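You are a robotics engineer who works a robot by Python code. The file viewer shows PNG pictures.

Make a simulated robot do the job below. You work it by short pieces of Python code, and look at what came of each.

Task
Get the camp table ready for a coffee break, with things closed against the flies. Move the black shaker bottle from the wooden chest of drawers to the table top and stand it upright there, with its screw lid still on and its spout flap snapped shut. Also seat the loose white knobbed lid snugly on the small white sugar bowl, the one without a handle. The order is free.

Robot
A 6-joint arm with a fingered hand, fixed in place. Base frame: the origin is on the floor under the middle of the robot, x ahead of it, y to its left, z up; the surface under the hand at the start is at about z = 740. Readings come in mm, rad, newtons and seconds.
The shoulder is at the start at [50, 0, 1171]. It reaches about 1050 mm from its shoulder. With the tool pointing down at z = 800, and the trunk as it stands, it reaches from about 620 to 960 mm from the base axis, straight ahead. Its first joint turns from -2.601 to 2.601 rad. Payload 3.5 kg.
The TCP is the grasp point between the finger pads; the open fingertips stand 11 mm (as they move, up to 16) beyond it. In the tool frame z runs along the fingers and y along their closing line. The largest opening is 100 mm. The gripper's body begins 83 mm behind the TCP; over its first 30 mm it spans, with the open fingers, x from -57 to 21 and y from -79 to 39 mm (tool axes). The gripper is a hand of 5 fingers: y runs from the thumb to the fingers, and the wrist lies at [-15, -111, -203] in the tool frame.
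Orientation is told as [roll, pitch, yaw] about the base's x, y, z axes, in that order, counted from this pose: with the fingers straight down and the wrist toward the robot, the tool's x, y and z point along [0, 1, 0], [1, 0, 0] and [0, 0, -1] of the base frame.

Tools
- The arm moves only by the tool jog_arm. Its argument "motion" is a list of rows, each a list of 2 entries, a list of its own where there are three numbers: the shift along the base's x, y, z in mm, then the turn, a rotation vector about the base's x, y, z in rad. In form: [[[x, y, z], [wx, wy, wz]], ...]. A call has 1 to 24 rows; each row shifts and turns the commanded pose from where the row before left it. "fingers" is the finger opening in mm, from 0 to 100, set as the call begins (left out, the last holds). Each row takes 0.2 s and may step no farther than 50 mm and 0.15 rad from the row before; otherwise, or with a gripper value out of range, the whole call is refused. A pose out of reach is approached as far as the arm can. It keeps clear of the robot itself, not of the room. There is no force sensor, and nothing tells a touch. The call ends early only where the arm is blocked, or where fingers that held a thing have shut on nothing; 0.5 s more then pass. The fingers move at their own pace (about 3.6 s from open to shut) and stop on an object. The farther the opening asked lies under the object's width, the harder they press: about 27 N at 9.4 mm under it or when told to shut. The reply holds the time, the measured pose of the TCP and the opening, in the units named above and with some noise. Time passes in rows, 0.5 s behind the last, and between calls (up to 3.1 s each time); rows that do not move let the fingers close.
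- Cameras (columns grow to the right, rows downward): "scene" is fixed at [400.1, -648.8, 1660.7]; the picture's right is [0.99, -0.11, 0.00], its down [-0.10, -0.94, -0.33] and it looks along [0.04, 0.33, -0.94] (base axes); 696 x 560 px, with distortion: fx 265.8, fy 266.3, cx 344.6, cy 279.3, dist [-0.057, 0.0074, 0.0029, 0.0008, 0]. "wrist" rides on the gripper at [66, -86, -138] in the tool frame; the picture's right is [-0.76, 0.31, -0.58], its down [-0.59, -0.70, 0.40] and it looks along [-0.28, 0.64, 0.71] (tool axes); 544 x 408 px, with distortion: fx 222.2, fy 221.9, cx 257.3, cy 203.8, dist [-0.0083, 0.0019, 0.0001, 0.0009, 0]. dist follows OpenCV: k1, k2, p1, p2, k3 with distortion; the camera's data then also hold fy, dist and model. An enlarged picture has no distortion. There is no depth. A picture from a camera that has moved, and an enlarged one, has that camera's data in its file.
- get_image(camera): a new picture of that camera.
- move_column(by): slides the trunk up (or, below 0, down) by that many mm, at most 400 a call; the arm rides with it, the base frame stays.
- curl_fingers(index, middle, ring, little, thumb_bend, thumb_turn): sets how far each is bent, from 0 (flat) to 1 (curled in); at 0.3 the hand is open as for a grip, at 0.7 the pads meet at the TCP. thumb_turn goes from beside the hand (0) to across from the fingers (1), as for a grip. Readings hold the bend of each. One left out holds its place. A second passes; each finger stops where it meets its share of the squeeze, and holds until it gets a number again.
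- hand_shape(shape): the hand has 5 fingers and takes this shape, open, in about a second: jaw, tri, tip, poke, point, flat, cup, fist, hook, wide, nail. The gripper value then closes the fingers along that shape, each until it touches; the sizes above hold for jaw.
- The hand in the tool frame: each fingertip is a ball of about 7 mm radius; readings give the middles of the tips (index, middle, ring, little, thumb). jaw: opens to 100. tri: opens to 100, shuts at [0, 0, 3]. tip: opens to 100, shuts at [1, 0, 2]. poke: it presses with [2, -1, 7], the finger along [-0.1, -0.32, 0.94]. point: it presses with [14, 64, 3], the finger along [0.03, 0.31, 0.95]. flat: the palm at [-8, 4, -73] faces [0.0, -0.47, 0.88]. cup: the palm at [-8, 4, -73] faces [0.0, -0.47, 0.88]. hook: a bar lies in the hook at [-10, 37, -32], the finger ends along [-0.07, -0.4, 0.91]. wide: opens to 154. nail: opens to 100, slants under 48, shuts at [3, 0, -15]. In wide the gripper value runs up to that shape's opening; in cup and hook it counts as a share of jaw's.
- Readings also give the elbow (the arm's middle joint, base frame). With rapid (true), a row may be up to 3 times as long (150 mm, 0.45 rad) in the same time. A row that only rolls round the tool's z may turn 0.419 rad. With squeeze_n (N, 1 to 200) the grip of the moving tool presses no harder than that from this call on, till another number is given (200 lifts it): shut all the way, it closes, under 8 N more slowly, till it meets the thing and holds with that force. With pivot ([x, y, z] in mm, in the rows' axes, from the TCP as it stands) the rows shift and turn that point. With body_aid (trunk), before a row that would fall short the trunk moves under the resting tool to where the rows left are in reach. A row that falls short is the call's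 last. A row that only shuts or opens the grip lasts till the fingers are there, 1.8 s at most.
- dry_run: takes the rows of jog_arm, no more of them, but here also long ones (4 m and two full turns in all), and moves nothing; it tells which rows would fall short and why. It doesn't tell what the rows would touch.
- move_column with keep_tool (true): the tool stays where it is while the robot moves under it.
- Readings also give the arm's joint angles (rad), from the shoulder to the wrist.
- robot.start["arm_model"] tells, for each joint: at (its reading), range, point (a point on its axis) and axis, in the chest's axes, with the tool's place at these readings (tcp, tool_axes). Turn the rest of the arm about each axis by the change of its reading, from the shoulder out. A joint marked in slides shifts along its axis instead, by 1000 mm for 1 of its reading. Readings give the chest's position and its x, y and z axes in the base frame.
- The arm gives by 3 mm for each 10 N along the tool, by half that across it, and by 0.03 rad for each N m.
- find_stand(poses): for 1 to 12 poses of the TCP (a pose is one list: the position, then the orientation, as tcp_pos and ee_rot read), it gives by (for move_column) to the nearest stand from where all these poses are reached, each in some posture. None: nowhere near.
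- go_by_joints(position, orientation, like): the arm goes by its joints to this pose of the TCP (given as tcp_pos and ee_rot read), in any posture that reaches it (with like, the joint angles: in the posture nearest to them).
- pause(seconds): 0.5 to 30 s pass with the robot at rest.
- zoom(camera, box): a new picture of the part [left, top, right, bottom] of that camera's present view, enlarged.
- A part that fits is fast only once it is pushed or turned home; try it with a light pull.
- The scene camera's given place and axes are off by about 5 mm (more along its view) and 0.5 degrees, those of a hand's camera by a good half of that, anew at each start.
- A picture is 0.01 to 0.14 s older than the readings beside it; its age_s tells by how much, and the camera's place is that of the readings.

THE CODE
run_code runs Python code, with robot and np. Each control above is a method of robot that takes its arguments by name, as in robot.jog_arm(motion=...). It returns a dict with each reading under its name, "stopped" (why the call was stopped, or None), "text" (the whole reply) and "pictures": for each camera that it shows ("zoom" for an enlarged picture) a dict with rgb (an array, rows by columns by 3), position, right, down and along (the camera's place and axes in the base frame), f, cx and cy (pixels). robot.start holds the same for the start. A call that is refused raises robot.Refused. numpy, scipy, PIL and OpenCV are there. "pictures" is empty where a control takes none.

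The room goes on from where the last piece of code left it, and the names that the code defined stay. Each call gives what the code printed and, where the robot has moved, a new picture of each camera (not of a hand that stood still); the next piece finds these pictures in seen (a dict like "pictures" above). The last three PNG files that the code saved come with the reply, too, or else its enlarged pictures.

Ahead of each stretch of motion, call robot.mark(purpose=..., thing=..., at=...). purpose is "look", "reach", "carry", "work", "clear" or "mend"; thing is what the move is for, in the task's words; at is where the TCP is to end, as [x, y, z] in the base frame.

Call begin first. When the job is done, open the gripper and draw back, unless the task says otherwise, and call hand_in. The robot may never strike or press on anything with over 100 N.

Request:
begin()

```text
The code runs in /workdir/runs/start0.
time: 0.0
tcp_pos: [493.1, -300.9, 1326.7]
ee_rot: [-0.002, 0.001, 0.0]
opening: 100.0
shape: jaw
bend: [0.3, 0.3, 0.3, 0.3, 0.3, 0.98]
fingertips: [[5.5, 54.6, 0.1], [-10.7, 57.2, 4.5], [-28.0, 57.5, 0.5], [-42.7, 53.1, -21.3], [0.2, -58.4, 3.5]]
joint angles: [0.761, 2.238, 0.0, 0.101, 0.433, -1.723, -0.581]
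elbow: [323.1, -257.6, 1468.1]
trunk travel left (down, up): [-666.0, 44.0]
chest position: [0.8, -0.8, 1170.5]
chest axes: [[1.0, 0.0004, -0.0003], [-0.0004, 1.0, 0.0001], [0.0003, -0.0001, 1.0]]
at 0 s; pictures: scene, wrist
```

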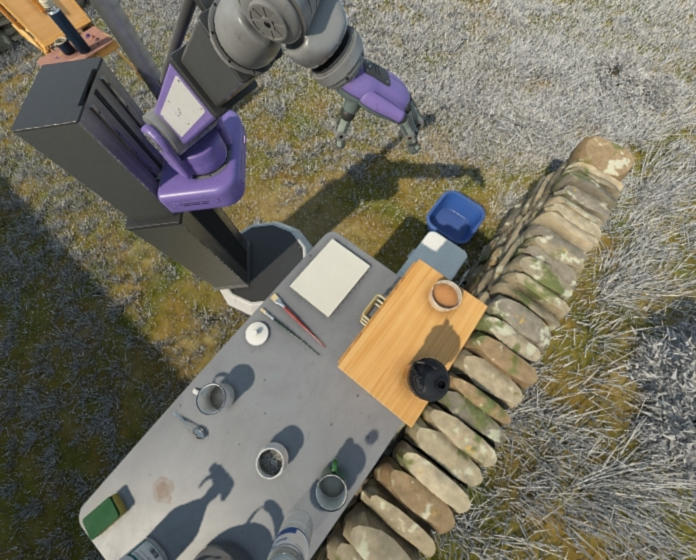

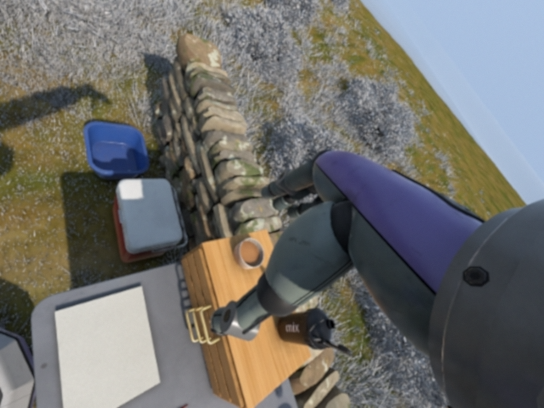

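```python
import numpy as np, cv2
from PIL import Image
S=robot.start
print({k:v for k,v in S.items() if k not in('pictures','text')})
for c,p in S['pictures'].items():
    print(c,{k:v for k,v in p.items() if k!='rgb'})
z1=robot.zoom(camera='scene',box=[380,330,480,430])
z2=robot.zoom(camera='scene',box=[170,300,370,520])
z3=robot.zoom(camera='wrist',box=[265,285,365,375])
for z in (z1,z2,z3):
    p=z['pictures']['zoom'];print(p['rgb'].shape,{k:v for k,v in p.items() if k!='rgb'})
```

```text
{'stopped': None, 'time': 0.0, 'tcp_pos': [493.1, -300.9, 1326.7], 'ee_rot': [-0.002, 0.001, 0.0], 'opening': 100.0, 'shape': 'jaw', 'bend': [0.3, 0.3, 0.3, 0.3, 0.3, 0.98], 'fingertips': [[5.5, 54.6, 0.1], [-10.7, 57.2, 4.5], [-28.0, 57.5, 0.5], [-42.7, 53.1, -21.3], [0.2, -58.4, 3.5]], 'joint angles': [0.761, 2.238, 0.0, 0.101, 0.433, -1.723, -0.581], 'elbow': [323.1, -257.6, 1468.1], 'trunk travel left (down, up)': [-666.0, 44.0], 'chest position': [0.8, -0.8, 1170.5], 'chest axes': [[1.0, 0.0004, -0.0003], [-0.0004, 1.0, 0.0001], [0.0003, -0.0001, 1.0]], 'arm_model': {'at': [0.76166, 2.23699, 0.0, 0.10193, 0.43371, -1.72264, -0.58137], 'range': [[-2.56563, 2.56563], [0.66323, 2.40855], [0.0, 0.0], [0.0, 0.33161], [-2.86234, 2.86234], [-2.00713, 2.00713], [-3.00197, 3.00197]], 'point': [[49.7, 0.1, -129.7], [49.7, 0.1, 0.3], [254.5, -195.2, 222.9], [323.8, -261.4, 298.2], [323.8, -261.4, 298.2], [380.7, -315.6, 360.0], [419.8, -315.6, 308.1]], 'axis': [[0.0003, -0.0001, -1.0], [-0.6902, -0.7237, -0.0001], [0.0, 0.0, 0.0], [0.5688, -0.5426, 0.6181], [0.5688, -0.5426, 0.6181], [-0.4383, -0.8359, -0.3304], [0.602, 0.0, -0.7985]], 'slides': [False, False, False, True, False, False, False], 'tcp': [492.0, -300.6, 157.1], 'tool_axes': [[-0.0003, 1.0, -0.0002], [1.0, 0.0003, 0.0002],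 [0.0002, -0.0002, -1.0]]}}
scene {'position': array([ 400.1, -648.8, 1660.7]), 'right': array([ 0.9944, -0.1056,  0.    ]), 'down': array([-0.0996, -0.9381, -0.3317]), 'along': array([ 0.035 ,  0.3298, -0.9434]), 'f': 265.8, 'cx': 344.6, 'cy': 279.3, 'fy': 266.3, 'dist': array([-0.057 ,  0.0074,  0.0029,  0.0008,  0.    ]), 'model': 'radial', 'age_s': 0.103}
wrist {'position': array([ 407.5, -234.5, 1465.7]), 'right': array([ 0.308 , -0.7559,  0.5777]), 'down': array([-0.7021, -0.5904, -0.3981]), 'along': array([ 0.6421, -0.2829, -0.7126]), 'f': 222.2, 'cx': 257.3, 'cy': 203.8, 'fy': 221.9, 'dist': array([-0.0083,  0.0019,  0.0001,  0.0009,  0.    ]), 'model': 'radial', 'age_s': 0.121}
(562, 696, 3) {'position': array([ 400.1, -648.8, 1660.7]), 'right': array([ 0.9944, -0.1056,  0.    ]), 'down': array([-0.0996, -0.9381, -0.3317]), 'along': array([ 0.035 ,  0.3298, -0.9434]), 'f': 1441.6, 'cx': -125.7, 'cy': -274.9, 'age_s': 0.103}
(562, 696, 3) {'position': array([ 400.1, -648.8, 1660.7]), 'right': array([ 0.9944, -0.1056,  0.    ]), 'down': array([-0.0996, -0.9381, -0.3317]), 'along': array([ 0.035 ,  0.3298, -0.9434]), 'f': 637.9, 'cx': 540.0, 'cy': -49.7, 'age_s': 0.103}
(410, 544, 3) {'position': array([ 407.5, -234.5, 1465.7]), 'right': array([ 0.308 , -0.7559,  0.5777]), 'down': array([-0.7021, -0.5904, -0.3981]), 'along': array([ 0.6421, -0.2829, -0.7126]), 'f': 1002.8, 'cx': 11.0, 'cy': -367.5, 'age_s': 0.121}
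at 0 s; pictures: 002_zoom.png, 003_zoom.png, 004_zoom.png
```

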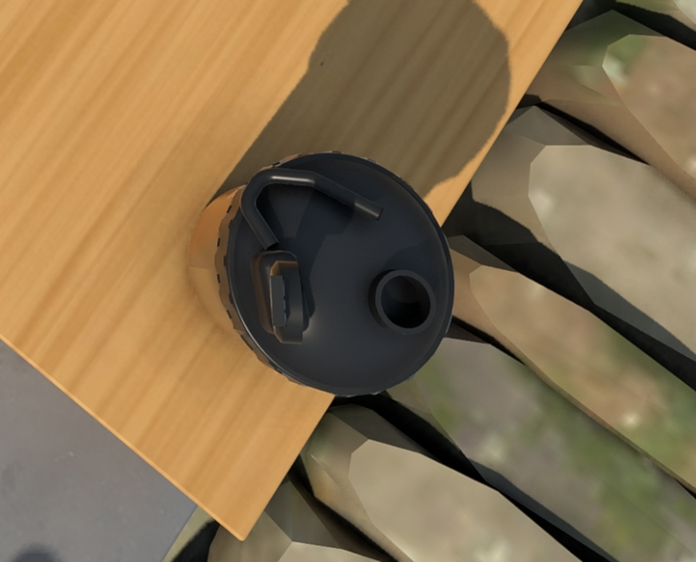

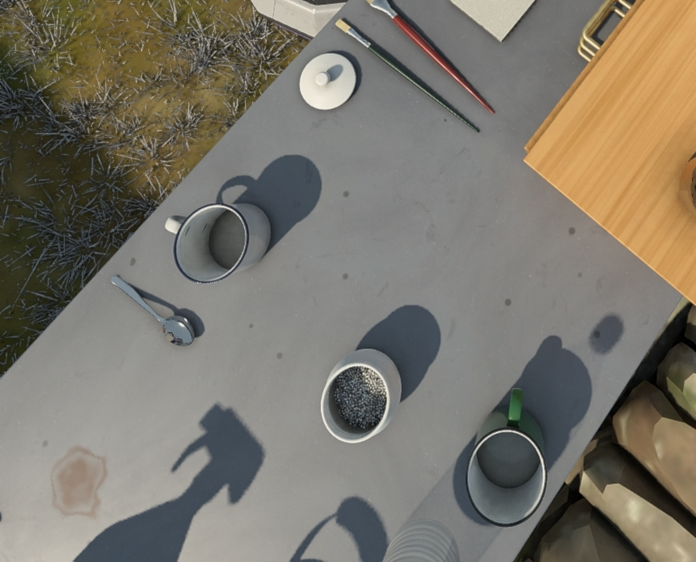

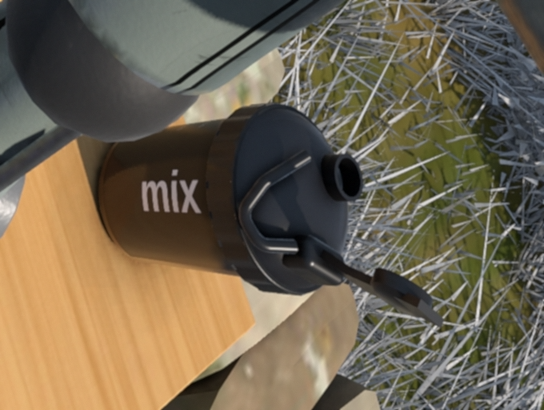

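```python
def ray(p,u,v):
    f=p['f'];fy=p.get('fy',f)
    if 'dist' in p and p['dist'] is not None:
        K=np.array([[f,0,p['cx']],[0,fy,p['cy']],[0,0,1.]])
        x,y=cv2.undistortPoints(np.array([[[u,v]]],float),K,np.array(p['dist'],float))[0,0]
    else:
        x=(u-p['cx'])/f;y=(v-p['cy'])/fy
    d=np.array(p['right'])*x+np.array(p['down'])*y+np.array(p['along'])
    return np.array(p['position'],float),d/np.linalg.norm(d)
def onz(p,u,v,z):
    o,d=ray(p,u,v);return o+d*(z-o[2])/d[2]
def proj(p,P):
    P=np.atleast_2d(np.array(P,float))-p['position']
    X=np.stack([P@p['right'],P@p['down'],P@p['along']],1)
    f=p['f'];fy=p.get('fy',f)
    K=np.array([[f,0,p['cx']],[0,fy,p['cy']],[0,0,1.]])
    d=np.array(p['dist'],float) if 'dist' in p else np.zeros(5)
    return cv2.projectPoints(X,np.zeros(3),np.zeros(3),K,d)[0][:,0]
def tri(*obs):
    A=np.zeros((3,3));b=np.zeros(3);rs=[]
    for p,u,v in obs:
        o,d=ray(p,u,v);M=np.eye(3)-np.outer(d,d);A+=M;b+=M@o;rs.append((o,M))
    X=np.linalg.solve(A,b)
    return X.round(1),[round(float(np.linalg.norm(M@(X-o))),1) for o,M in rs]
def Z(cam,box):
    return robot.zoom(camera=cam,box=box)['pictures']['zoom']
np.set_printoptions(suppress=True,precision=3,linewidth=150)
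P1=z1['pictures']['zoom'];P2=z2['pictures']['zoom'];P3=z3['pictures']['zoom']
S0=S['pictures']['scene'];W0=S['pictures']['wrist']
print('spout',tri((P1,405,301),(P3,348,176)))
print('chest corner',tri((P1,244,540),(P3,254,325)))
print('hook end',tri((P1,381,213),(P3,309,157)))
print('flap tip',tri((P1,280,300),(P3,441,322)))
A1=Z('scene',[402,352,458,408])
A2=Z('wrist',[295,305,360,365])
A3=Z('wrist',[20,260,300,408])
```

```text
spout (array([ 600.8, -694.4, 1071.1]), [2.6, 2.6])
chest corner (array([ 555.2, -798. ,  918.9]), [1.8, 1.8])
hook end (array([ 597.6, -662.4, 1072.7]), [2.0, 2.0])
flap tip (array([ 535.5, -684.7, 1137.2]), [1.5, 1.5])
at 0 s; pictures: 005_zoom.png, 006_zoom.png, 007_zoom.png
```

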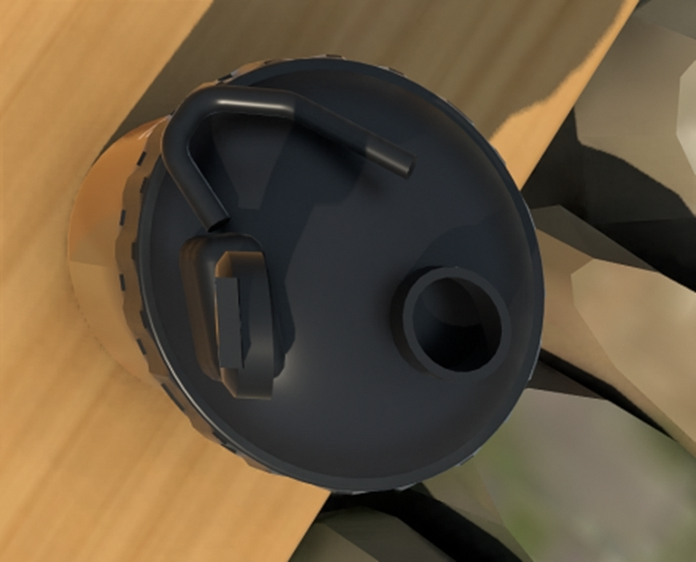

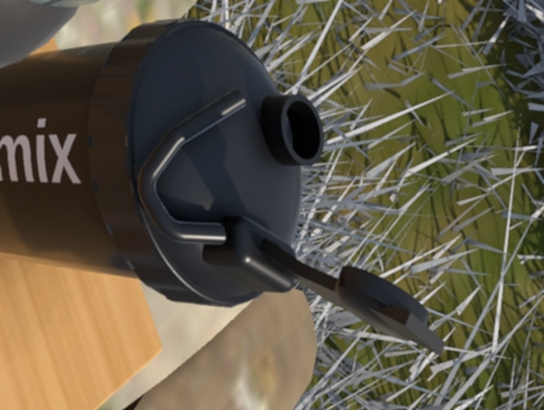

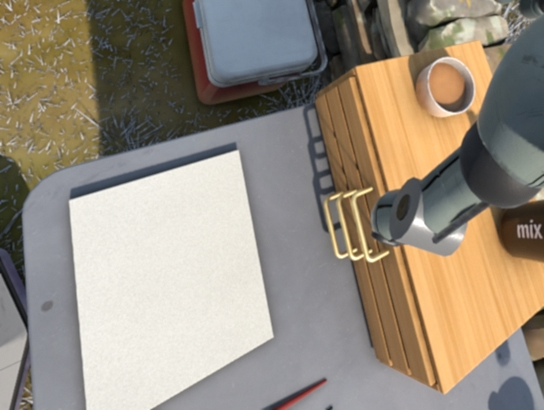

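```python
B1=Z('scene',[235,312,280,357])
B2=Z('scene',[245,435,300,490])
B3=Z('scene',[60,380,400,560])
print('chest front corner',tri((P2,524,161),(A3,444,392)))
print('red brush tip',tri((P2,494,112),(A3,326,380)))
print('lid',onz(P2,328,81,745),'bowl',onz(P2,355,404,800),'mug',onz(P2,211,243,820),'green',onz(P2,506,477,820))
for uv in [(333,233),(80,515),(402,432),(320,545),(339,367),(412,427),(487,307),(419,260)]:
    print(uv,onz(S0,*uv,740),onz(S0,*uv,919))
```

```text
chest front corner (array([ 388.3, -632.9,  916.9]), [4.3, 4.3])
red brush tip (array([ 349.7, -561.3,  757. ]), [4.1, 4.1])
lid [ 114.092 -492.447  745.   ] bowl [ 163.468 -872.703  800.   ] mug [  -1.656 -684.238  820.   ] green [ 330.871 -952.088  820.   ]
(333, 233) [ 409.277 -130.925  740.   ] [ 407.493 -231.609  919.   ]
(80, 515) [-433.563 -980.786  740.   ] [-271.484 -916.242  919.   ]
(402, 432) [ 558.223 -842.937  740.   ] [ 527.481 -805.193  919.   ]
(320, 545) [  281.17  -1105.439   740.   ] [  304.292 -1016.661   919.   ]
(339, 367) [ 383.454 -629.5    740.   ] [ 386.69  -633.252  919.   ]
(412, 427) [ 591.653 -832.666  740.   ] [ 554.412 -796.919  919.   ]
(487, 307) [ 932.245 -484.902  740.   ] [ 828.787 -516.766  919.   ]
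(419, 260) [ 722.513 -279.534  740.   ] [ 659.83  -351.325  919.   ]
at 0 s; pictures: 008_zoom.png, 009_zoom.png, 010_zoom.png
```

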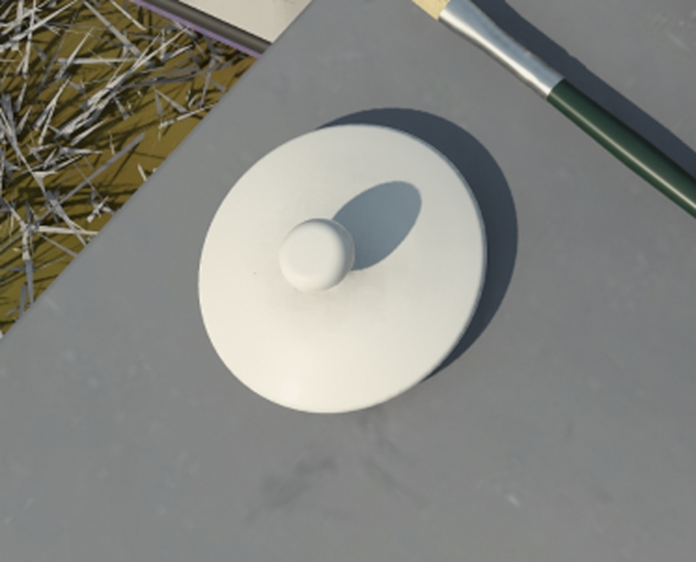

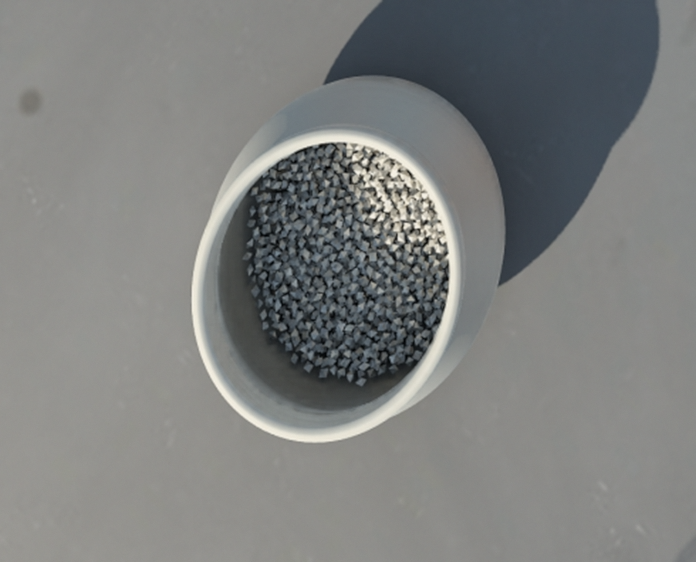

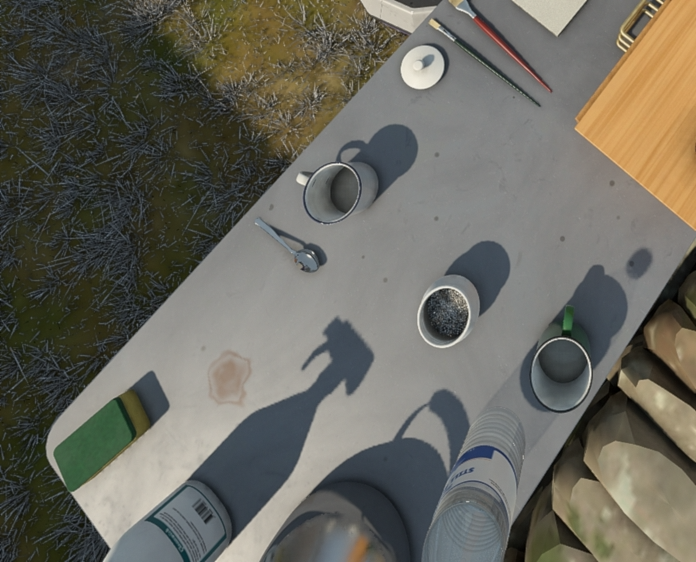

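```python
from scipy.optimize import least_squares
from scipy.spatial.transform import Rotation as Rot, Slerp
def fitc(p,pts,z):
    Q=np.array([onz(p,u,v,z)[:2] for u,v in pts])
    r=least_squares(lambda a:np.linalg.norm(Q-a[:2],axis=1)-a[2],[*Q.mean(0),30])
    return r.x.round(1),np.abs(r.fun).max().round(2)
rimS=[(340,58),(440,90),(520,190),(544,300),(510,410),(440,475),(350,491),(250,455),(170,370),(139,260),(160,165),(250,78)]
rimW=[(190,20),(160,33),(137,80),(128,150),(137,210),(165,265),(200,296),(235,303),(290,240),(301,190),(268,80),(228,35)]
for z in (1040,1045,1050,1055,1060,1065):
    print(z,fitc(A1,rimS,z),fitc(A2,rimW,z))
def circ(c,r,n=72):
    t=np.linspace(0,2*np.pi,n);return np.stack([c[0]+r*np.cos(t),c[1]+r*np.sin(t),np.full(n,c[2])],1)
def overlay(p,curves,name,gamma=1.0,scale=1):
    im=(255*(p['rgb']/255.)**gamma).astype(np.uint8).copy()
    if scale!=1: im=cv2.resize(im,None,fx=scale,fy=scale,interpolation=cv2.INTER_CUBIC)
    cols=[(255,0,0),(0,255,0),(0,200,255),(255,255,0),(255,0,255)]
    for i,c in enumerate(curves):
        uv=(proj(p,c)+.5)*scale-.5
        if len(uv)==1: cv2.circle(im,tuple(int(a*16) for a in uv[0]),40,cols[i%5],1,cv2.LINE_AA,4)
        else: cv2.polylines(im,[(uv*16).astype(np.int32)],False,cols[i%5],1,cv2.LINE_AA,4)
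    Image.fromarray(im).save(name)
print('base S',fitc(P1,[(240,186),(205,208),(188,250),(193,290),(215,325)],919))
print('base W',fitc(P3,[(112,145),(100,170),(97,200),(107,232),(130,256)],919))
print('lid',fitc(B1,[(355,124),(440,155),(487,255),(440,365),(330,413),(235,375),(198,285),(250,168)],750))
for z in (790,800,810,820): print('bowl',fitc(B2,[(340,129),(420,168),(462,270),(420,385),(315,442),(230,405),(192,305),(240,180)],z))
```

```text
1040 (array([ 585.5, -683.2,   45.4]), np.float64(1.3)) (array([ 590.6, -687.7,   45.1]), np.float64(2.06))
1045 (array([ 584.1, -682.9,   45. ]), np.float64(1.29)) (array([ 588.5, -682.4,   44.5]), np.float64(2.03))
1050 (array([ 582.6, -682.6,   44.7]), np.float64(1.28)) (array([ 586.3, -677. ,   44. ]), np.float64(2.01))
1055 (array([ 581.1, -682.4,   44.3]), np.float64(1.26)) (array([ 584.2, -671.7,   43.5]), np.float64(1.98))
1060 (array([ 579.6, -682.1,   44. ]), np.float64(1.25)) (array([ 582. , -666.4,   42.9]), np.float64(1.96))
1065 (array([ 578.1, -681.8,   43.6]), np.float64(1.24)) (array([ 579.9, -661.1,   42.4]), np.float64(1.94))
base S (array([ 585.9, -683.7,   37.5]), np.float64(0.13))
base W (array([ 590.1, -685. ,   34.2]), np.float64(0.4))
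lid (array([ 115.3, -493.2,   39.4]), np.float64(0.49))
bowl (array([ 161.4, -873.4,   39.4]), np.float64(0.68))
bowl (array([ 164.1, -870.9,   38.9]), np.float64(0.68))
bowl (array([ 166.8, -868.3,   38.5]), np.float64(0.67))
bowl (array([ 169.6, -865.7,   38. ]), np.float64(0.66))
at 0 s; pictures: none, as the robot has not moved
```

```python
c=(588.5,-682.6)
overlay(P3,[circ((*c,920),34),circ((*c,1022),42),circ((*c,1022),46),circ((*c,1045),45),circ((*c,975),38.5)],'o1.png',0.6,2)
AM=S['arm_model'];q0=np.array(AM['at']);pts=np.array(AM['point']);axs=np.array(AM['axis']);rng=np.array(AM['range'])
R0=np.array([[0,1,0],[1,0,0],[0,0,-1.]]).T
def Rof(rpy): return Rot.from_euler('xyz',rpy).as_matrix()@R0
def rpyof(R): return Rot.from_matrix(R@R0.T).as_euler('xyz')
def fk(q,chest):
    p=np.array(AM['tcp'],float);R=np.array(AM['tool_axes']).T;w=pts[5].copy()
    for i in range(6,-1,-1):
        d=q[i]-q0[i]
        if i==2: continue
        if AM['slides'][i]: p=p+axs[i]*1000*d;w=w+axs[i]*1000*d
        else:
            M=Rot.from_rotvec(axs[i]/np.linalg.norm(axs[i])*d).as_matrix();p=pts[i]+M@(p-pts[i]);R=M@R
            if i<5:w=pts[i]+M@(w-pts[i])
    return p+chest,R,w+chest
idx=[0,1,3,4,5,6]
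def ik(p,R,qi,chest):
    def f(a):
        q=np.zeros(7);q[idx]=a;pp,RR,_=fk(q,chest)
        return np.r_[(pp-p)/300,Rot.from_matrix(RR@R.T).as_rotvec()]
    r=least_squares(f,np.array(qi)[idx]);q=np.zeros(7);q[idx]=r.x
    ok=all(rng[i][0]<=q[i]<=rng[i][1] for i in idx)
    return q,ok
def Rside(az,tilt):
    az,tilt=np.radians([az,tilt])
    z=np.array([np.cos(az)*np.cos(tilt),np.sin(az)*np.cos(tilt),-np.sin(tilt)])
    y=np.array([np.sin(az),-np.cos(az),0]);return np.stack([np.cross(y,z),y,z],1)
chest=np.array(S['chest position'])
print(rpyof(Rside(90,90)))
def trace(poses,q,chest,n=8,verbose=True):
    for (p1,R1),(p2,R2) in zip(poses[:-1],poses[1:]):
        rv=Rot.from_matrix(R2@R1.T).as_rotvec()
        for t in np.linspace(0,1,n+1)[1:]:
            p=np.array(p1)*(1-t)+np.array(p2)*t;R=Rot.from_rotvec(rv*t).as_matrix()@R1
            q,ok=ik(p,R,q,chest)
            if verbose or t==1 or not ok: print(p.round(0),q.round(2),ok,fk(q,chest)[2].round(0),round(np.linalg.norm(rv),2))
    return q
ps=(np.array(S['tcp_pos']),Rof(S['ee_rot']))
for az in (-45,-20,0,20):
    print(az);trace([ps,((586,-683,990),Rside(az,30))],q0,chest,n=4)
```

```text
[ 0.  0. -0.]
-45
[ 516. -396. 1243.] [ 0.87  2.03  0.    0.05  0.43 -1.21 -0.25] True [ 354. -361. 1404.] 2.47
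[ 540. -492. 1158.] [ 0.87  1.78  0.    0.03  0.22 -0.68  0.3 ] True [ 372. -385. 1278.] 2.47
[ 563. -587. 1074.] [ 0.82  1.56  0.    0.09 -0.64 -0.46  1.59] True [ 437. -415. 1166.] 2.47
[ 586. -683.  990.] [ 0.77  1.44  0.    0.2  -1.11 -0.75  2.55] True [ 535. -475. 1078.] 2.47
-20
[ 516. -396. 1243.] [ 0.9   2.03  0.    0.07  0.52 -1.31 -0.33] True [ 357. -385. 1411.] 2.1
[ 540. -492. 1158.] [ 0.95  1.79  0.    0.06  0.54 -0.87 -0.03] True [ 358. -432. 1290.] 2.1
[ 563. -587. 1074.] [ 0.94  1.58  0.    0.1   0.37 -0.47  0.5 ] True [ 390. -471. 1176.] 2.1
[ 586. -683.  990.] [ 0.91  1.43  0.    0.18 -0.49 -0.31  1.77] True [ 452. -516. 1078.] 2.1
0
[ 516. -396. 1243.] [ 0.91  2.02  0.    0.08  0.57 -1.39 -0.39] True [ 362. -403. 1416.] 1.82
[ 540. -492. 1158.] [ 0.99  1.79  0.    0.09  0.68 -1.04 -0.2 ] True [ 356. -470. 1298.] 1.82
[ 563. -587. 1074.] [ 1.02  1.59  0.    0.13  0.77 -0.7   0.03] True [ 369. -523. 1184.] 1.82
[ 586. -683.  990.] [ 1.02  1.43  0.    0.2   0.78 -0.4   0.37] True [ 403. -572. 1078.] 1.82
20
[ 516. -396. 1243.] [ 0.92  2.01  0.    0.1   0.6  -1.46 -0.45] True [ 369. -419. 1420.] 1.57
[ 540. -492. 1158.] [ 1.02  1.79  0.    0.13  0.76 -1.21 -0.33] True [ 361. -506. 1306.] 1.57
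[ 563. -587. 1074.] [ 1.08  1.6   0.    0.18  0.93 -0.98 -0.21] True [ 362. -579. 1190.] 1.57
[ 586. -683.  990.] [ 1.1   1.44  0.    0.24  1.1  -0.76 -0.07] True [ 376. -641. 1078.] 1.57
at 0 s; pictures: o1.png
```

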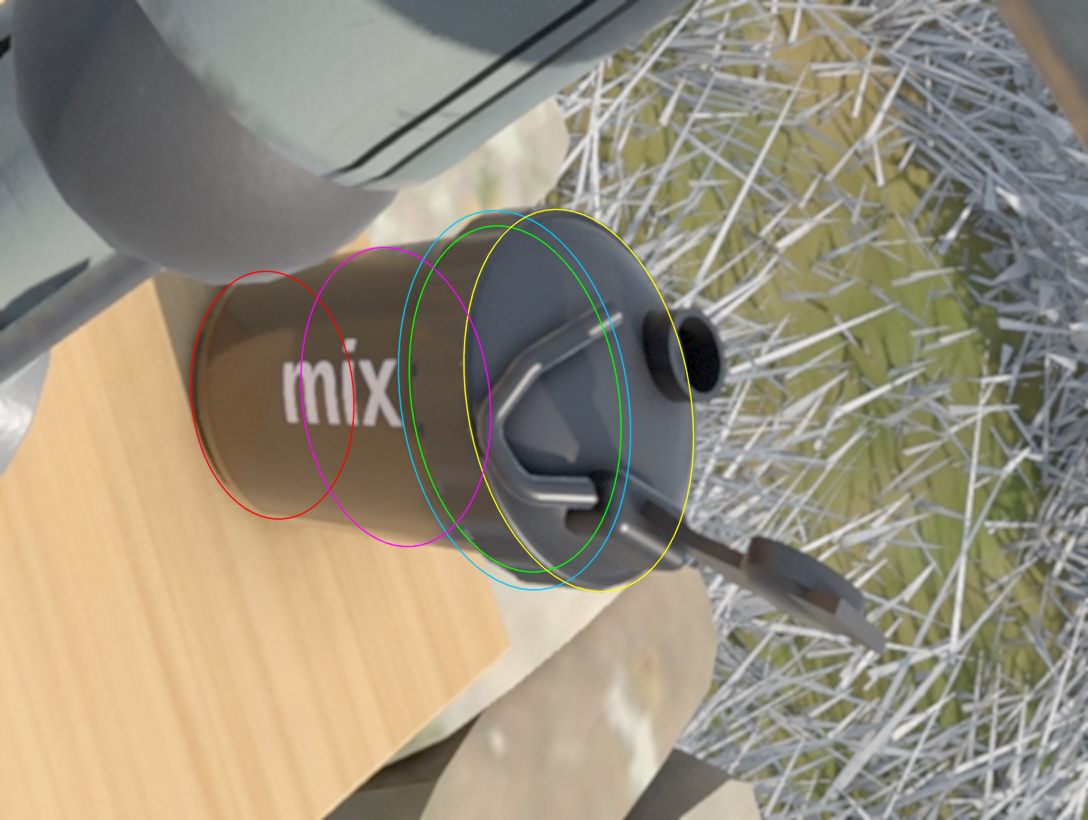

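```python
cmd=[np.array(S['tcp_pos'],float),Rof([0,0,0])]
from scipy.interpolate import CubicSpline, PchipInterpolator
def plan(wps,step=35,astep=0.12,ease=True,start=None,n=None):
    st=start or cmd
    P=[np.array(st[0],float)]+[np.array(w[0],float) for w in wps];Rs=[st[1]]+[w[1] for w in wps]
    c=[0]
    for i in range(1,len(P)):
        c.append(c[-1]+max(np.linalg.norm(P[i]-P[i-1])/step,Rot.from_matrix(Rs[i]@Rs[i-1].T).magnitude()/astep,1e-3))
    N=n or max(1,int(np.ceil(c[-1]))+(2 if ease and c[-1]>2 else 0))
    w=np.ones(N)
    if ease and N>=5: w[0]=w[-1]=0.35;w[1]=w[-2]=0.7
    s=np.r_[0,np.cumsum(w)]/w.sum()*c[-1];s[-1]=c[-1]
    PP=PchipInterpolator(c,np.array(P))(s);RR=Slerp(c,Rot.from_matrix(Rs))(s)
    rows=[[(PP[i+1]-PP[i]).tolist(),(RR[i+1]*RR[i].inv()).as_rotvec().tolist()] for i in range(N)]
    return rows
log=[]
def show(r):
    print('stopped',r['stopped'],'t',r['time'],'tcp',r['tcp_pos'],'err',(np.array(r['tcp_pos'])-cmd[0]).round(1),'rot err',Rot.from_matrix(Rof(r['ee_rot'])@cmd[1].T).as_rotvec().round(3),'open',r['opening'])
    print(' q',r['joint angles'],'chest',r['chest position'],'bend',r['bend']);print(' tips',r['fingertips'])
def run(rows,**kw):
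    r=robot.jog_arm(motion=rows,**kw)
    for d,w in rows:
        cmd[0]=cmd[0]+np.array(d);cmd[1]=Rot.from_rotvec(w).as_matrix()@cmd[1]
    log.append(r);show(r);return r
Rg=Rside(10,25);G=np.array([588,-683,988.]);pre=G-Rg[:,2]*110
Rp=Rside(-10,25);PL=np.array([305,-730,988-179.])
q=trace([ps,(pre+[-15,25,45],Rside(14,29)),(pre,Rg),(G,Rg),(G+[0,0,40],Rg),((305,-730,1028),Rp),(PL,Rp),(PL-Rp[:,2]*90,Rp)],q0,chest,n=3)
rows=plan([(pre+[-20,30,50],Rside(16,31)),(pre,Rg)],step=42,astep=0.13)
print(len(rows),max(np.linalg.norm(r[0]) for r in rows))
print(robot.dry_run(motion=rows)['text'])
```

```text
[ 487. -426. 1244.] [ 1.01  2.    0.    0.09  0.67 -1.43 -0.39] True [ 325. -441. 1410.] 1.65
[ 481. -551. 1162.] [ 1.16  1.76  0.    0.12  0.87 -1.13 -0.19] True [ 284. -537. 1284.] 1.65
[ 475. -675. 1079.] [ 1.23  1.56  0.    0.17  1.03 -0.84  0.05] True [ 269. -612. 1165.] 1.65
[ 480. -684. 1064.] [ 1.22  1.53  0.    0.17  1.07 -0.8   0.03] True [ 273. -616. 1145.] 0.1
[ 485. -692. 1049.] [ 1.22  1.5   0.    0.18  1.11 -0.76  0.01] True [ 278. -620. 1126.] 0.1
[ 490. -700. 1034.] [ 1.21  1.47  0.    0.19  1.15 -0.72 -0.02] True [ 283. -624. 1107.] 0.1
[ 523. -695. 1019.] [ 1.16  1.45  0.    0.2   1.16 -0.67 -0.02] True [ 316. -618. 1091.] 0.0
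[ 555. -689. 1003.] [ 1.12  1.43  0.    0.21  1.17 -0.61 -0.02] True [ 349. -612. 1076.] 0.0
[ 588. -683.  988.] [ 1.07  1.41  0.    0.22  1.17 -0.56 -0.02] True [ 381. -606. 1060.] 0.0
[ 588. -683. 1001.] [ 1.07  1.43  0.    0.22  1.15 -0.57  0.01] True [ 381. -606. 1073.] 0.0
[ 588. -683. 1015.] [ 1.07  1.45  0.    0.22  1.12 -0.58  0.04] True [ 381. -606. 1087.] 0.0
[ 588. -683. 1028.] [ 1.07  1.47  0.    0.21  1.1  -0.59  0.08] True [ 381. -606. 1100.] 0.0
[ 494. -699. 1028.] [ 1.18  1.46  0.    0.17  1.1  -0.58  0.07] True [ 297. -599. 1100.] 0.35
[ 399. -714. 1028.] [ 1.3   1.46  0.    0.14  1.11 -0.58  0.06] True [ 216. -592. 1100.] 0.35
[ 305. -730. 1028.] [ 1.42  1.45  0.    0.12  1.12 -0.59  0.05] True [ 137. -587. 1100.] 0.35
[ 305. -730.  955.] [ 1.42  1.33  0.    0.13  1.3  -0.54 -0.16] True [ 137. -587. 1027.] 0.0
[ 305. -730.  882.] [ 1.42  1.22  0.    0.15  1.48 -0.52 -0.38] True [ 137. -587.  954.] 0.0
[ 305. -730.  809.] [ 1.42  1.12  0.    0.18  1.67 -0.52 -0.59] True [ 137. -587.  881.] 0.0
[ 278. -725.  822.] [ 1.47  1.13  0.    0.17  1.62 -0.56 -0.56] True [ 110. -583.  894.] 0.0
[ 251. -721.  834.] [ 1.51  1.14  0.    0.16  1.58 -0.6  -0.53] True [  83. -578.  907.] 0.0
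[ 225. -716.  847.] [ 1.56  1.16  0.    0.15  1.54 -0.64 -0.51] True [  57. -573.  919.] 0.0
16 37.11365605105504
every row is in reach
fingertips at the last pose, as now bent (base frame): [[501.0, -754.0, 1041.0], [498.0, -756.0, 1024.0], [487.0, -758.0, 1010.0], [461.0, -759.0, 1005.0], [482.0, -643.0, 1034.0]]
at 0 s; pictures: scene, wrist
```

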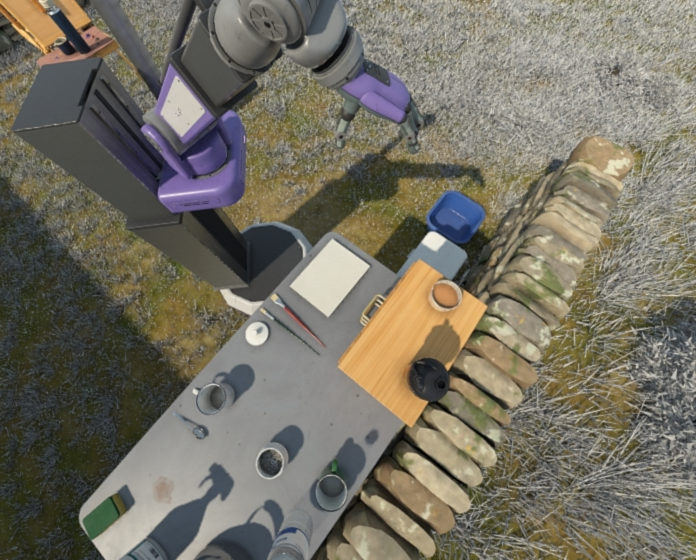

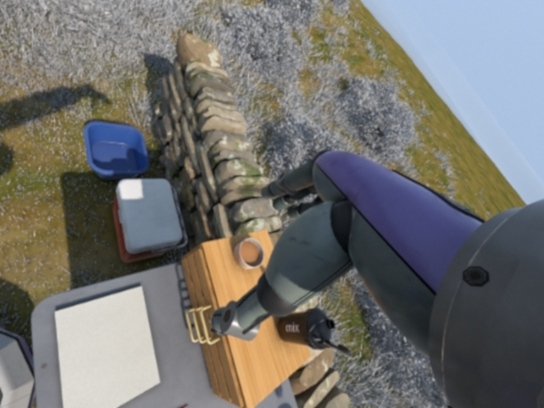

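```python
def tiles(cam,xs,ys,w,h): return [Z(cam,[x,y,x+w,y+h]) for y in ys for x in xs]
ST=tiles('scene',range(140,480,80),range(220,500,65),100,80)
WT0=tiles('wrist',range(20,330,80),range(215,340,58),100,75)
SH0=Z('scene',[320,80,440,170])
rows=plan([(pre+[-35,30,55],Rside(16,31)),(pre,Rg)],step=42,astep=0.13)
robot.mark(purpose='reach',thing='black shaker bottle',at=G.tolist())
r=run(rows,fingers=100)
SH1=Z('scene',[350,330,470,430])
W1=Z('wrist',[150,60,400,330])
Image.fromarray(SH1['rgb']).save('a.png');Image.fromarray(W1['rgb']).save('b.png')
```

```text
stopped None t 4.5 tcp [489.3, -700.2, 1034.4] err [-0.5  0.1 -0.1] rot err [-0.002  0.003 -0.002] open 100.0
 q [1.215, 1.475, 0.0, 0.188, 1.152, -0.717, -0.016] chest [0.4, -1.3, 1171.1] bend [0.3, 0.3, 0.3, 0.3, 0.3, 0.98]
 tips [[5.5, 54.6, 0.1], [-10.7, 57.2, 4.5], [-28.0, 57.5, 0.5], [-42.7, 53.1, -21.3], [0.2, -58.4, 3.5]]
at 5 s; pictures: scene, wrist, a.png, b.png
```

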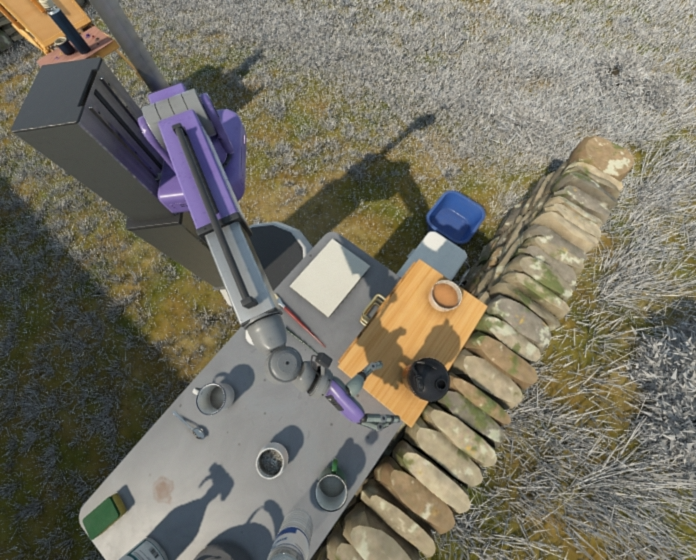

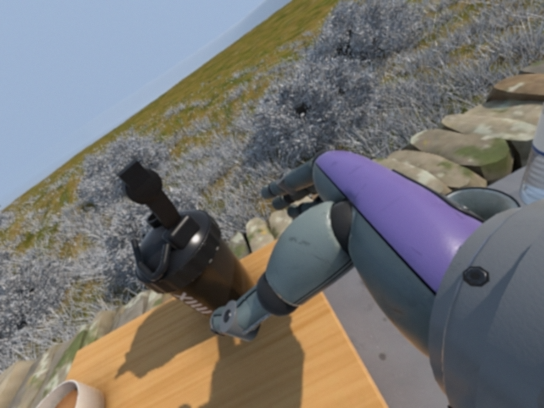

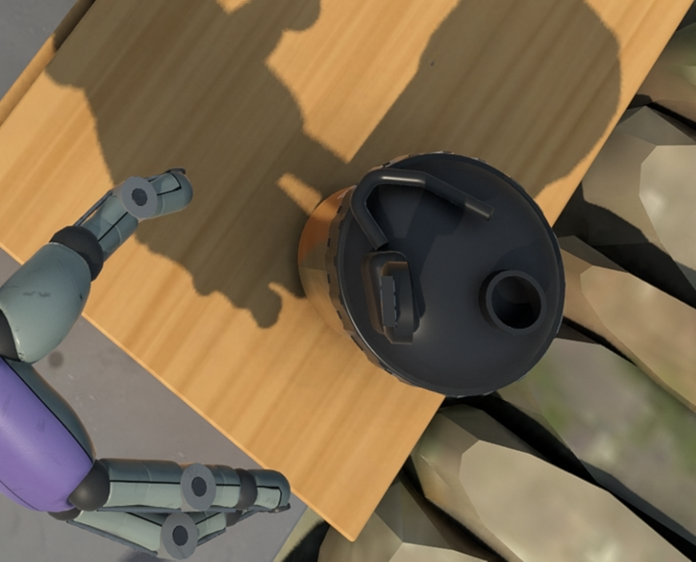

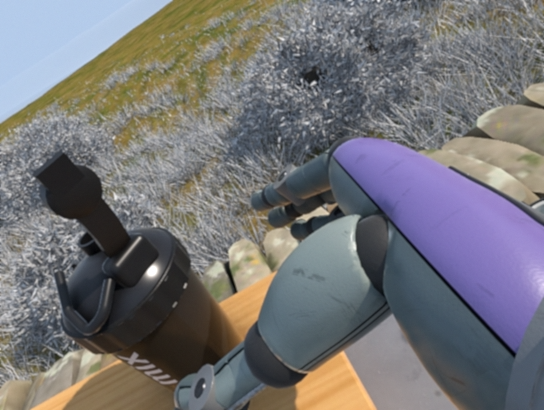

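```python
def tipsw(r): return np.array(r['tcp_pos'])+np.array(r['fingertips'])@Rof(r['ee_rot']).T
W1b=Z('wrist',[100,150,320,345])
T=tipsw(r)
cur=[circ((*c,920),34),circ((*c,1022),40),circ((*c,1022),46),circ((*c,1045),45)]+[t[None] for t in T]
overlay(W1b,cur,'a.png',0.6,2);overlay(SH1,cur,'b.png',0.8,2)
W1c=Z('wrist',[110,150,230,280]);W1d=Z('wrist',[320,280,440,400]);r1=r
overlay(W1c,[],'c.png',0.5,2)
```

```text
at 5 s; pictures: a.png, b.png, c.png
```

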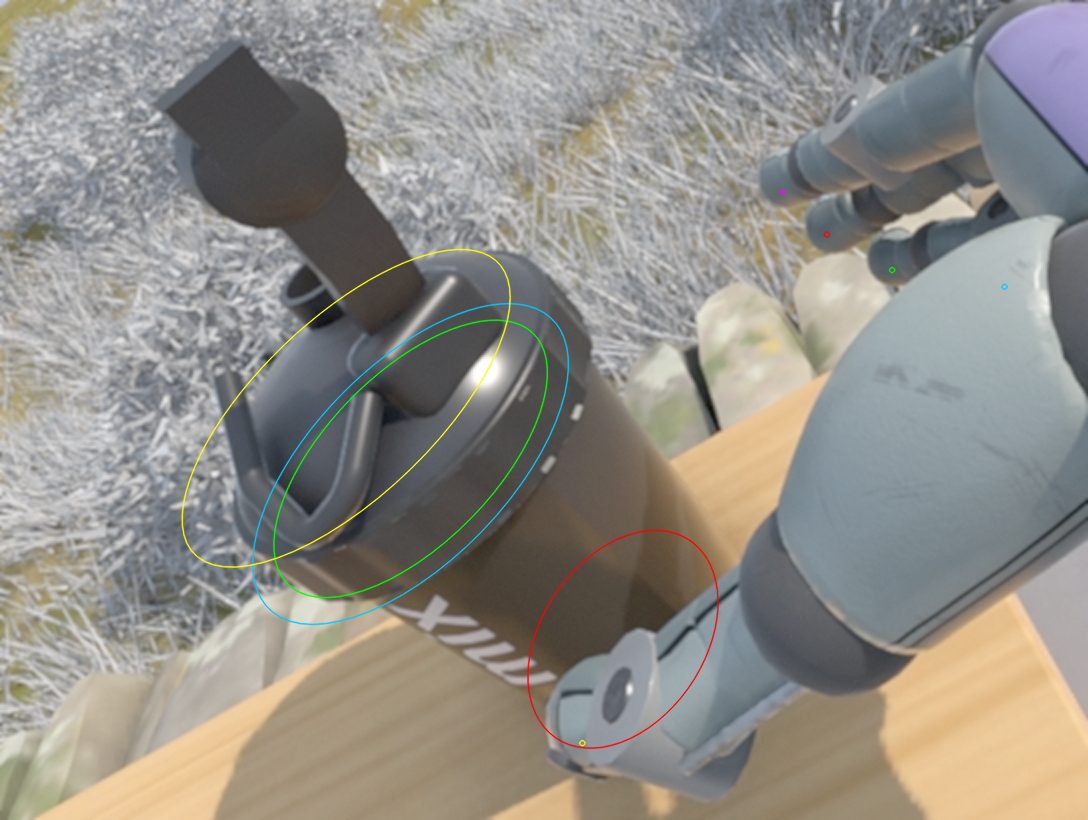

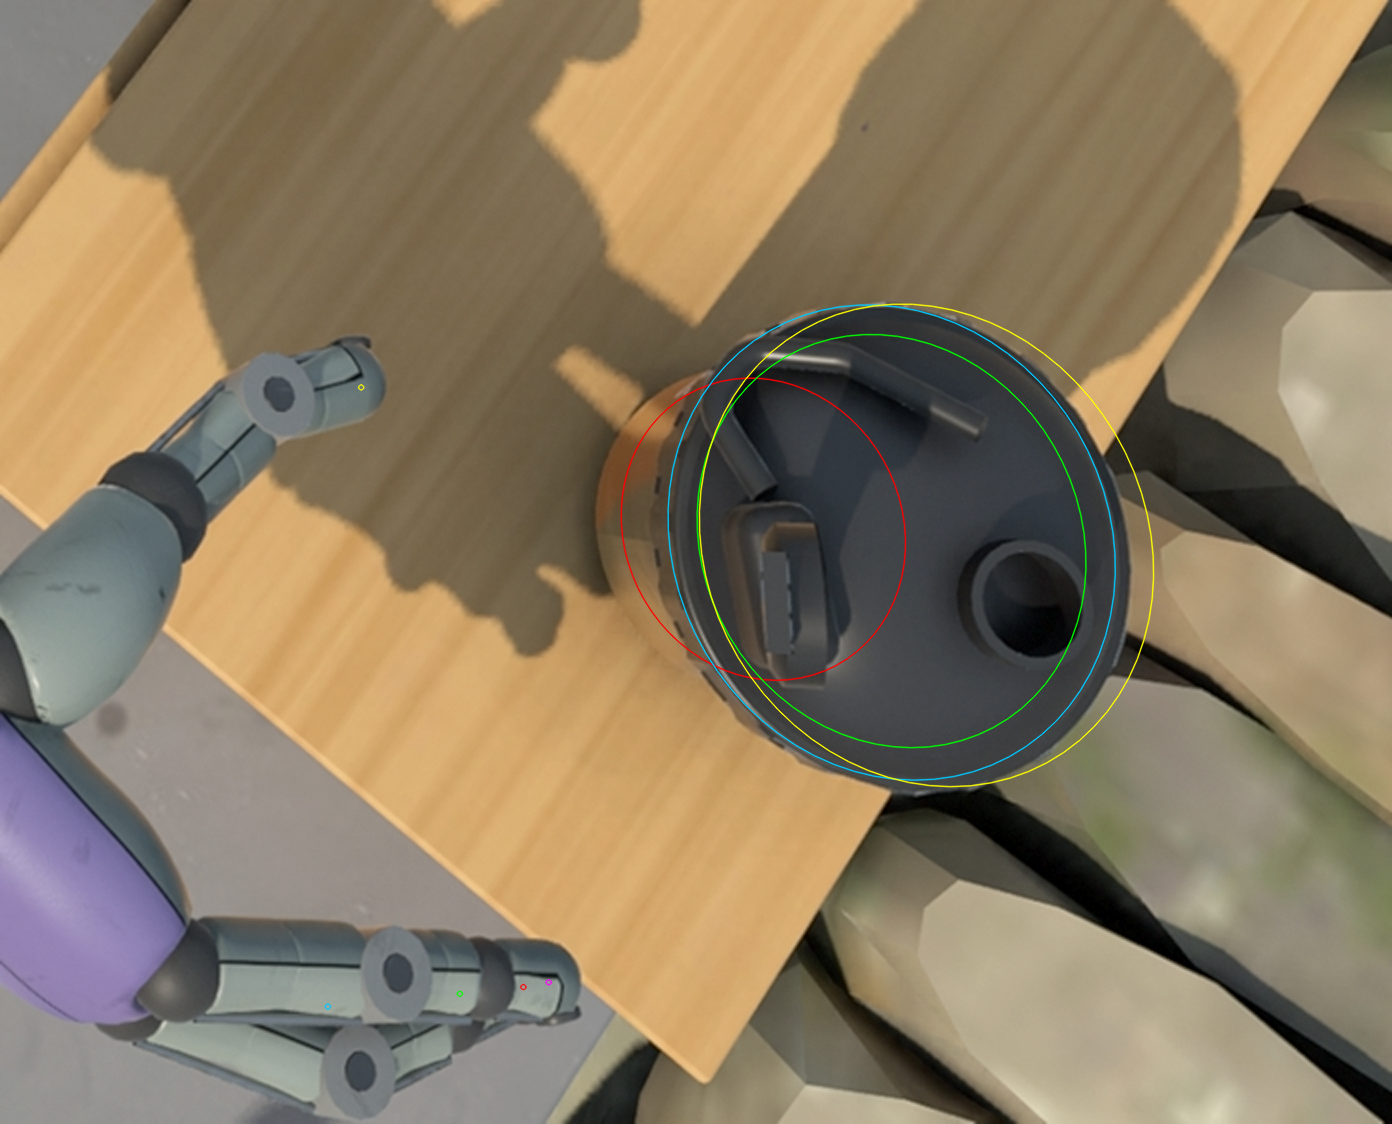

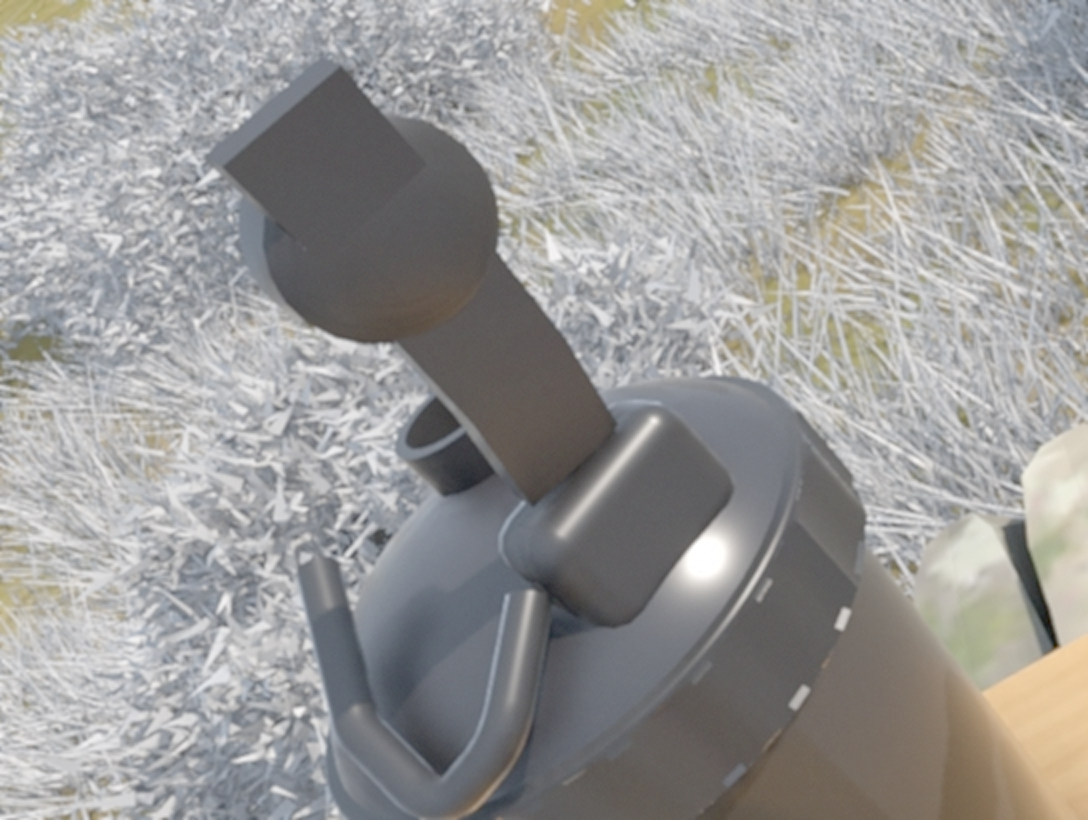

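```python
C1=Z('scene',[280,225,440,355])
overlay(C1,[],'a.png',1,2);overlay(A3,[],'b.png',1,2);overlay(W1d,[],'c.png',1,1)
```

```text
at 5 s; pictures: a.png, b.png, c.png
```

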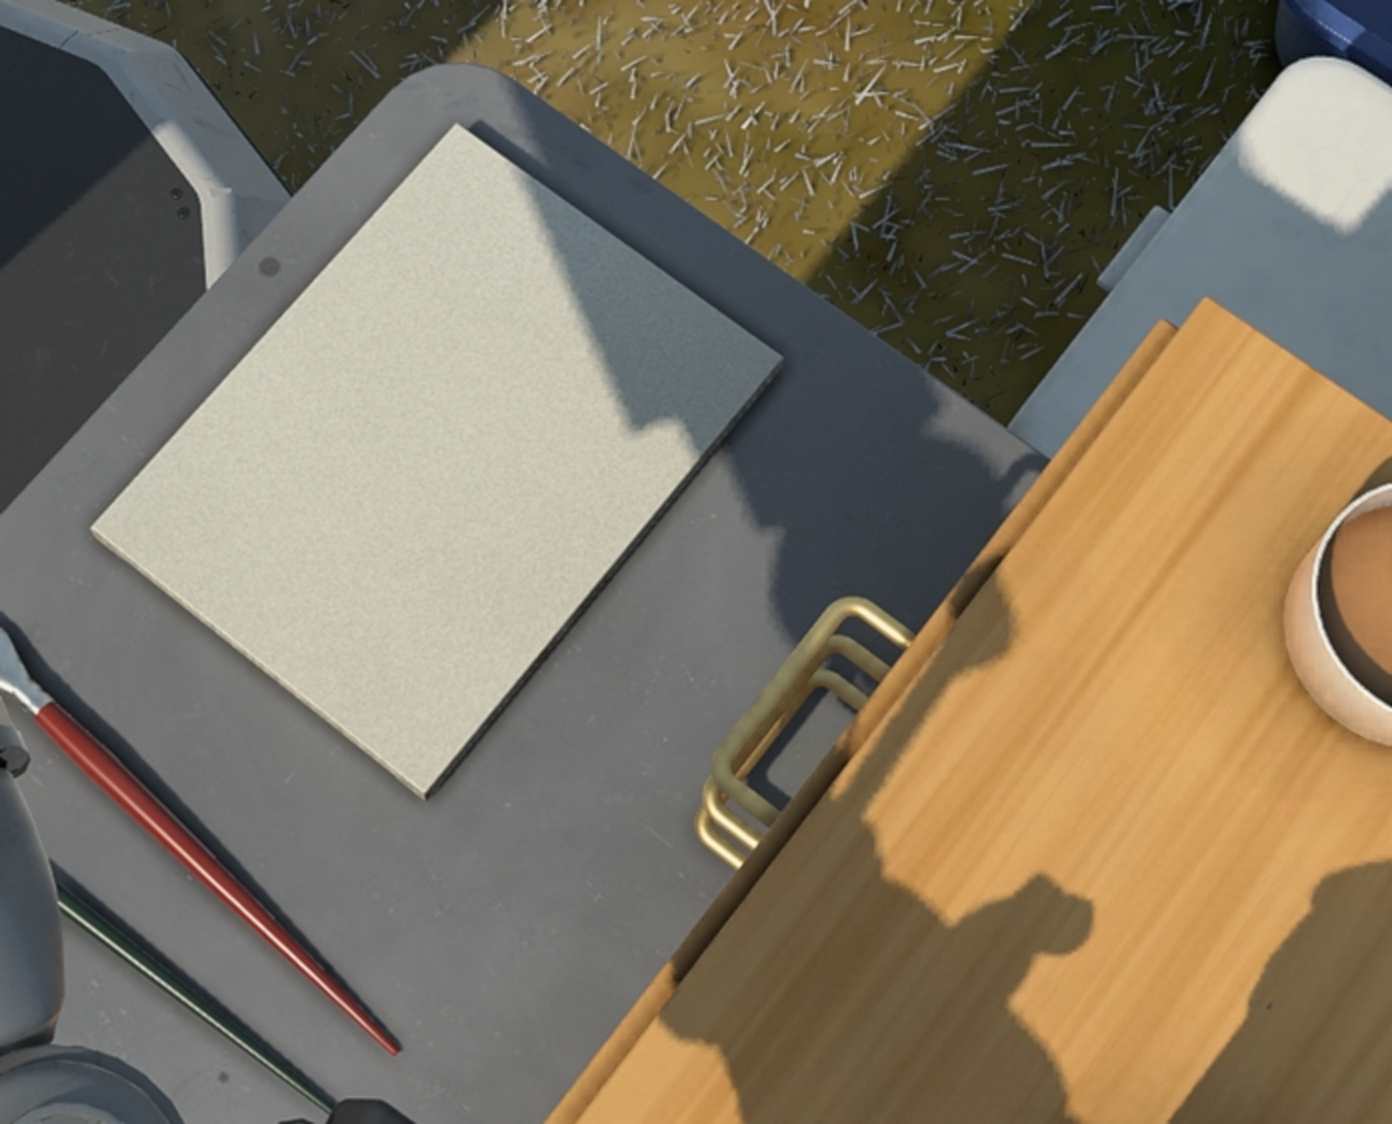

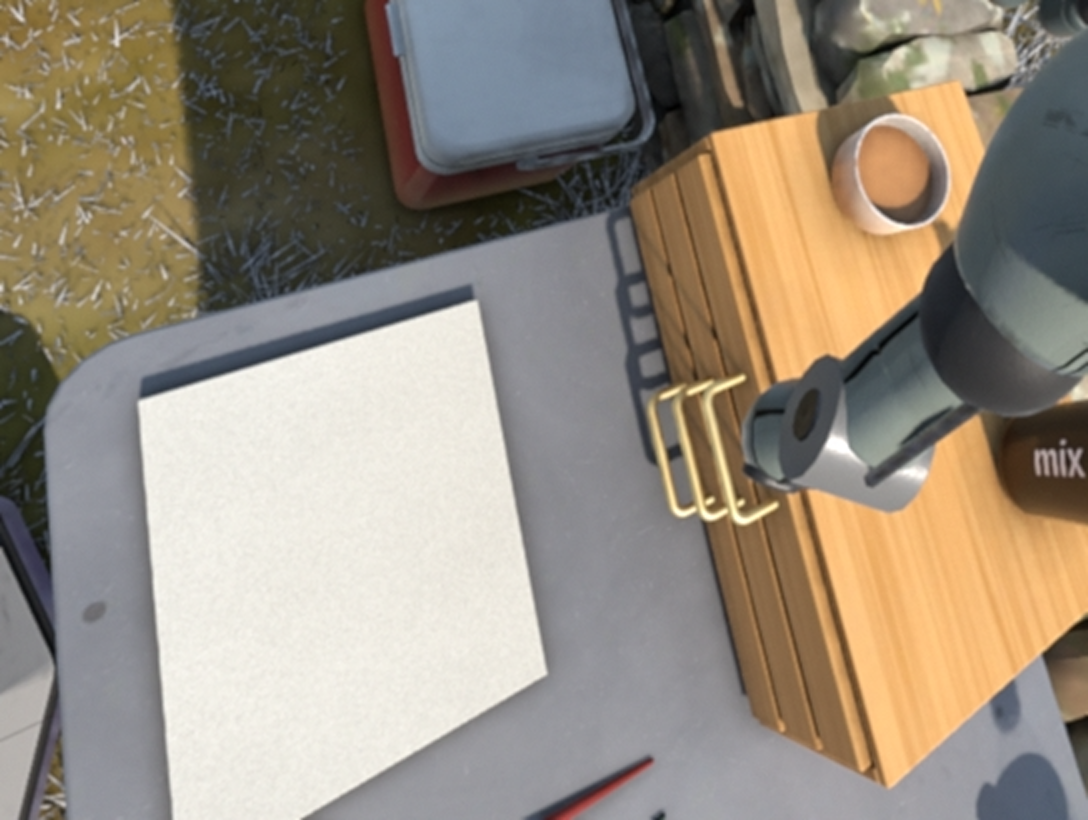

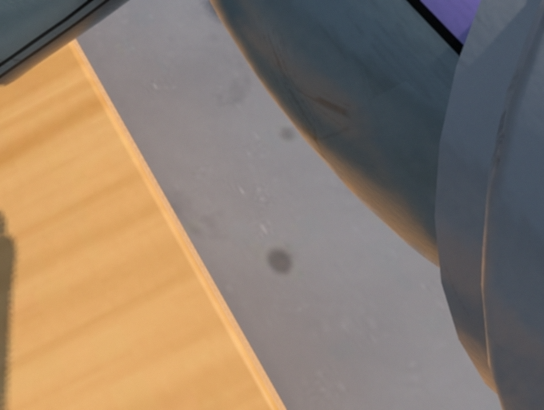

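```python
overlay(SH0,[t[None] for t in tipsw(S)],'a.png',0.8,2);overlay(A2,[],'b.png',0.5,2)
```

```text
at 5 s; pictures: a.png, b.png
```

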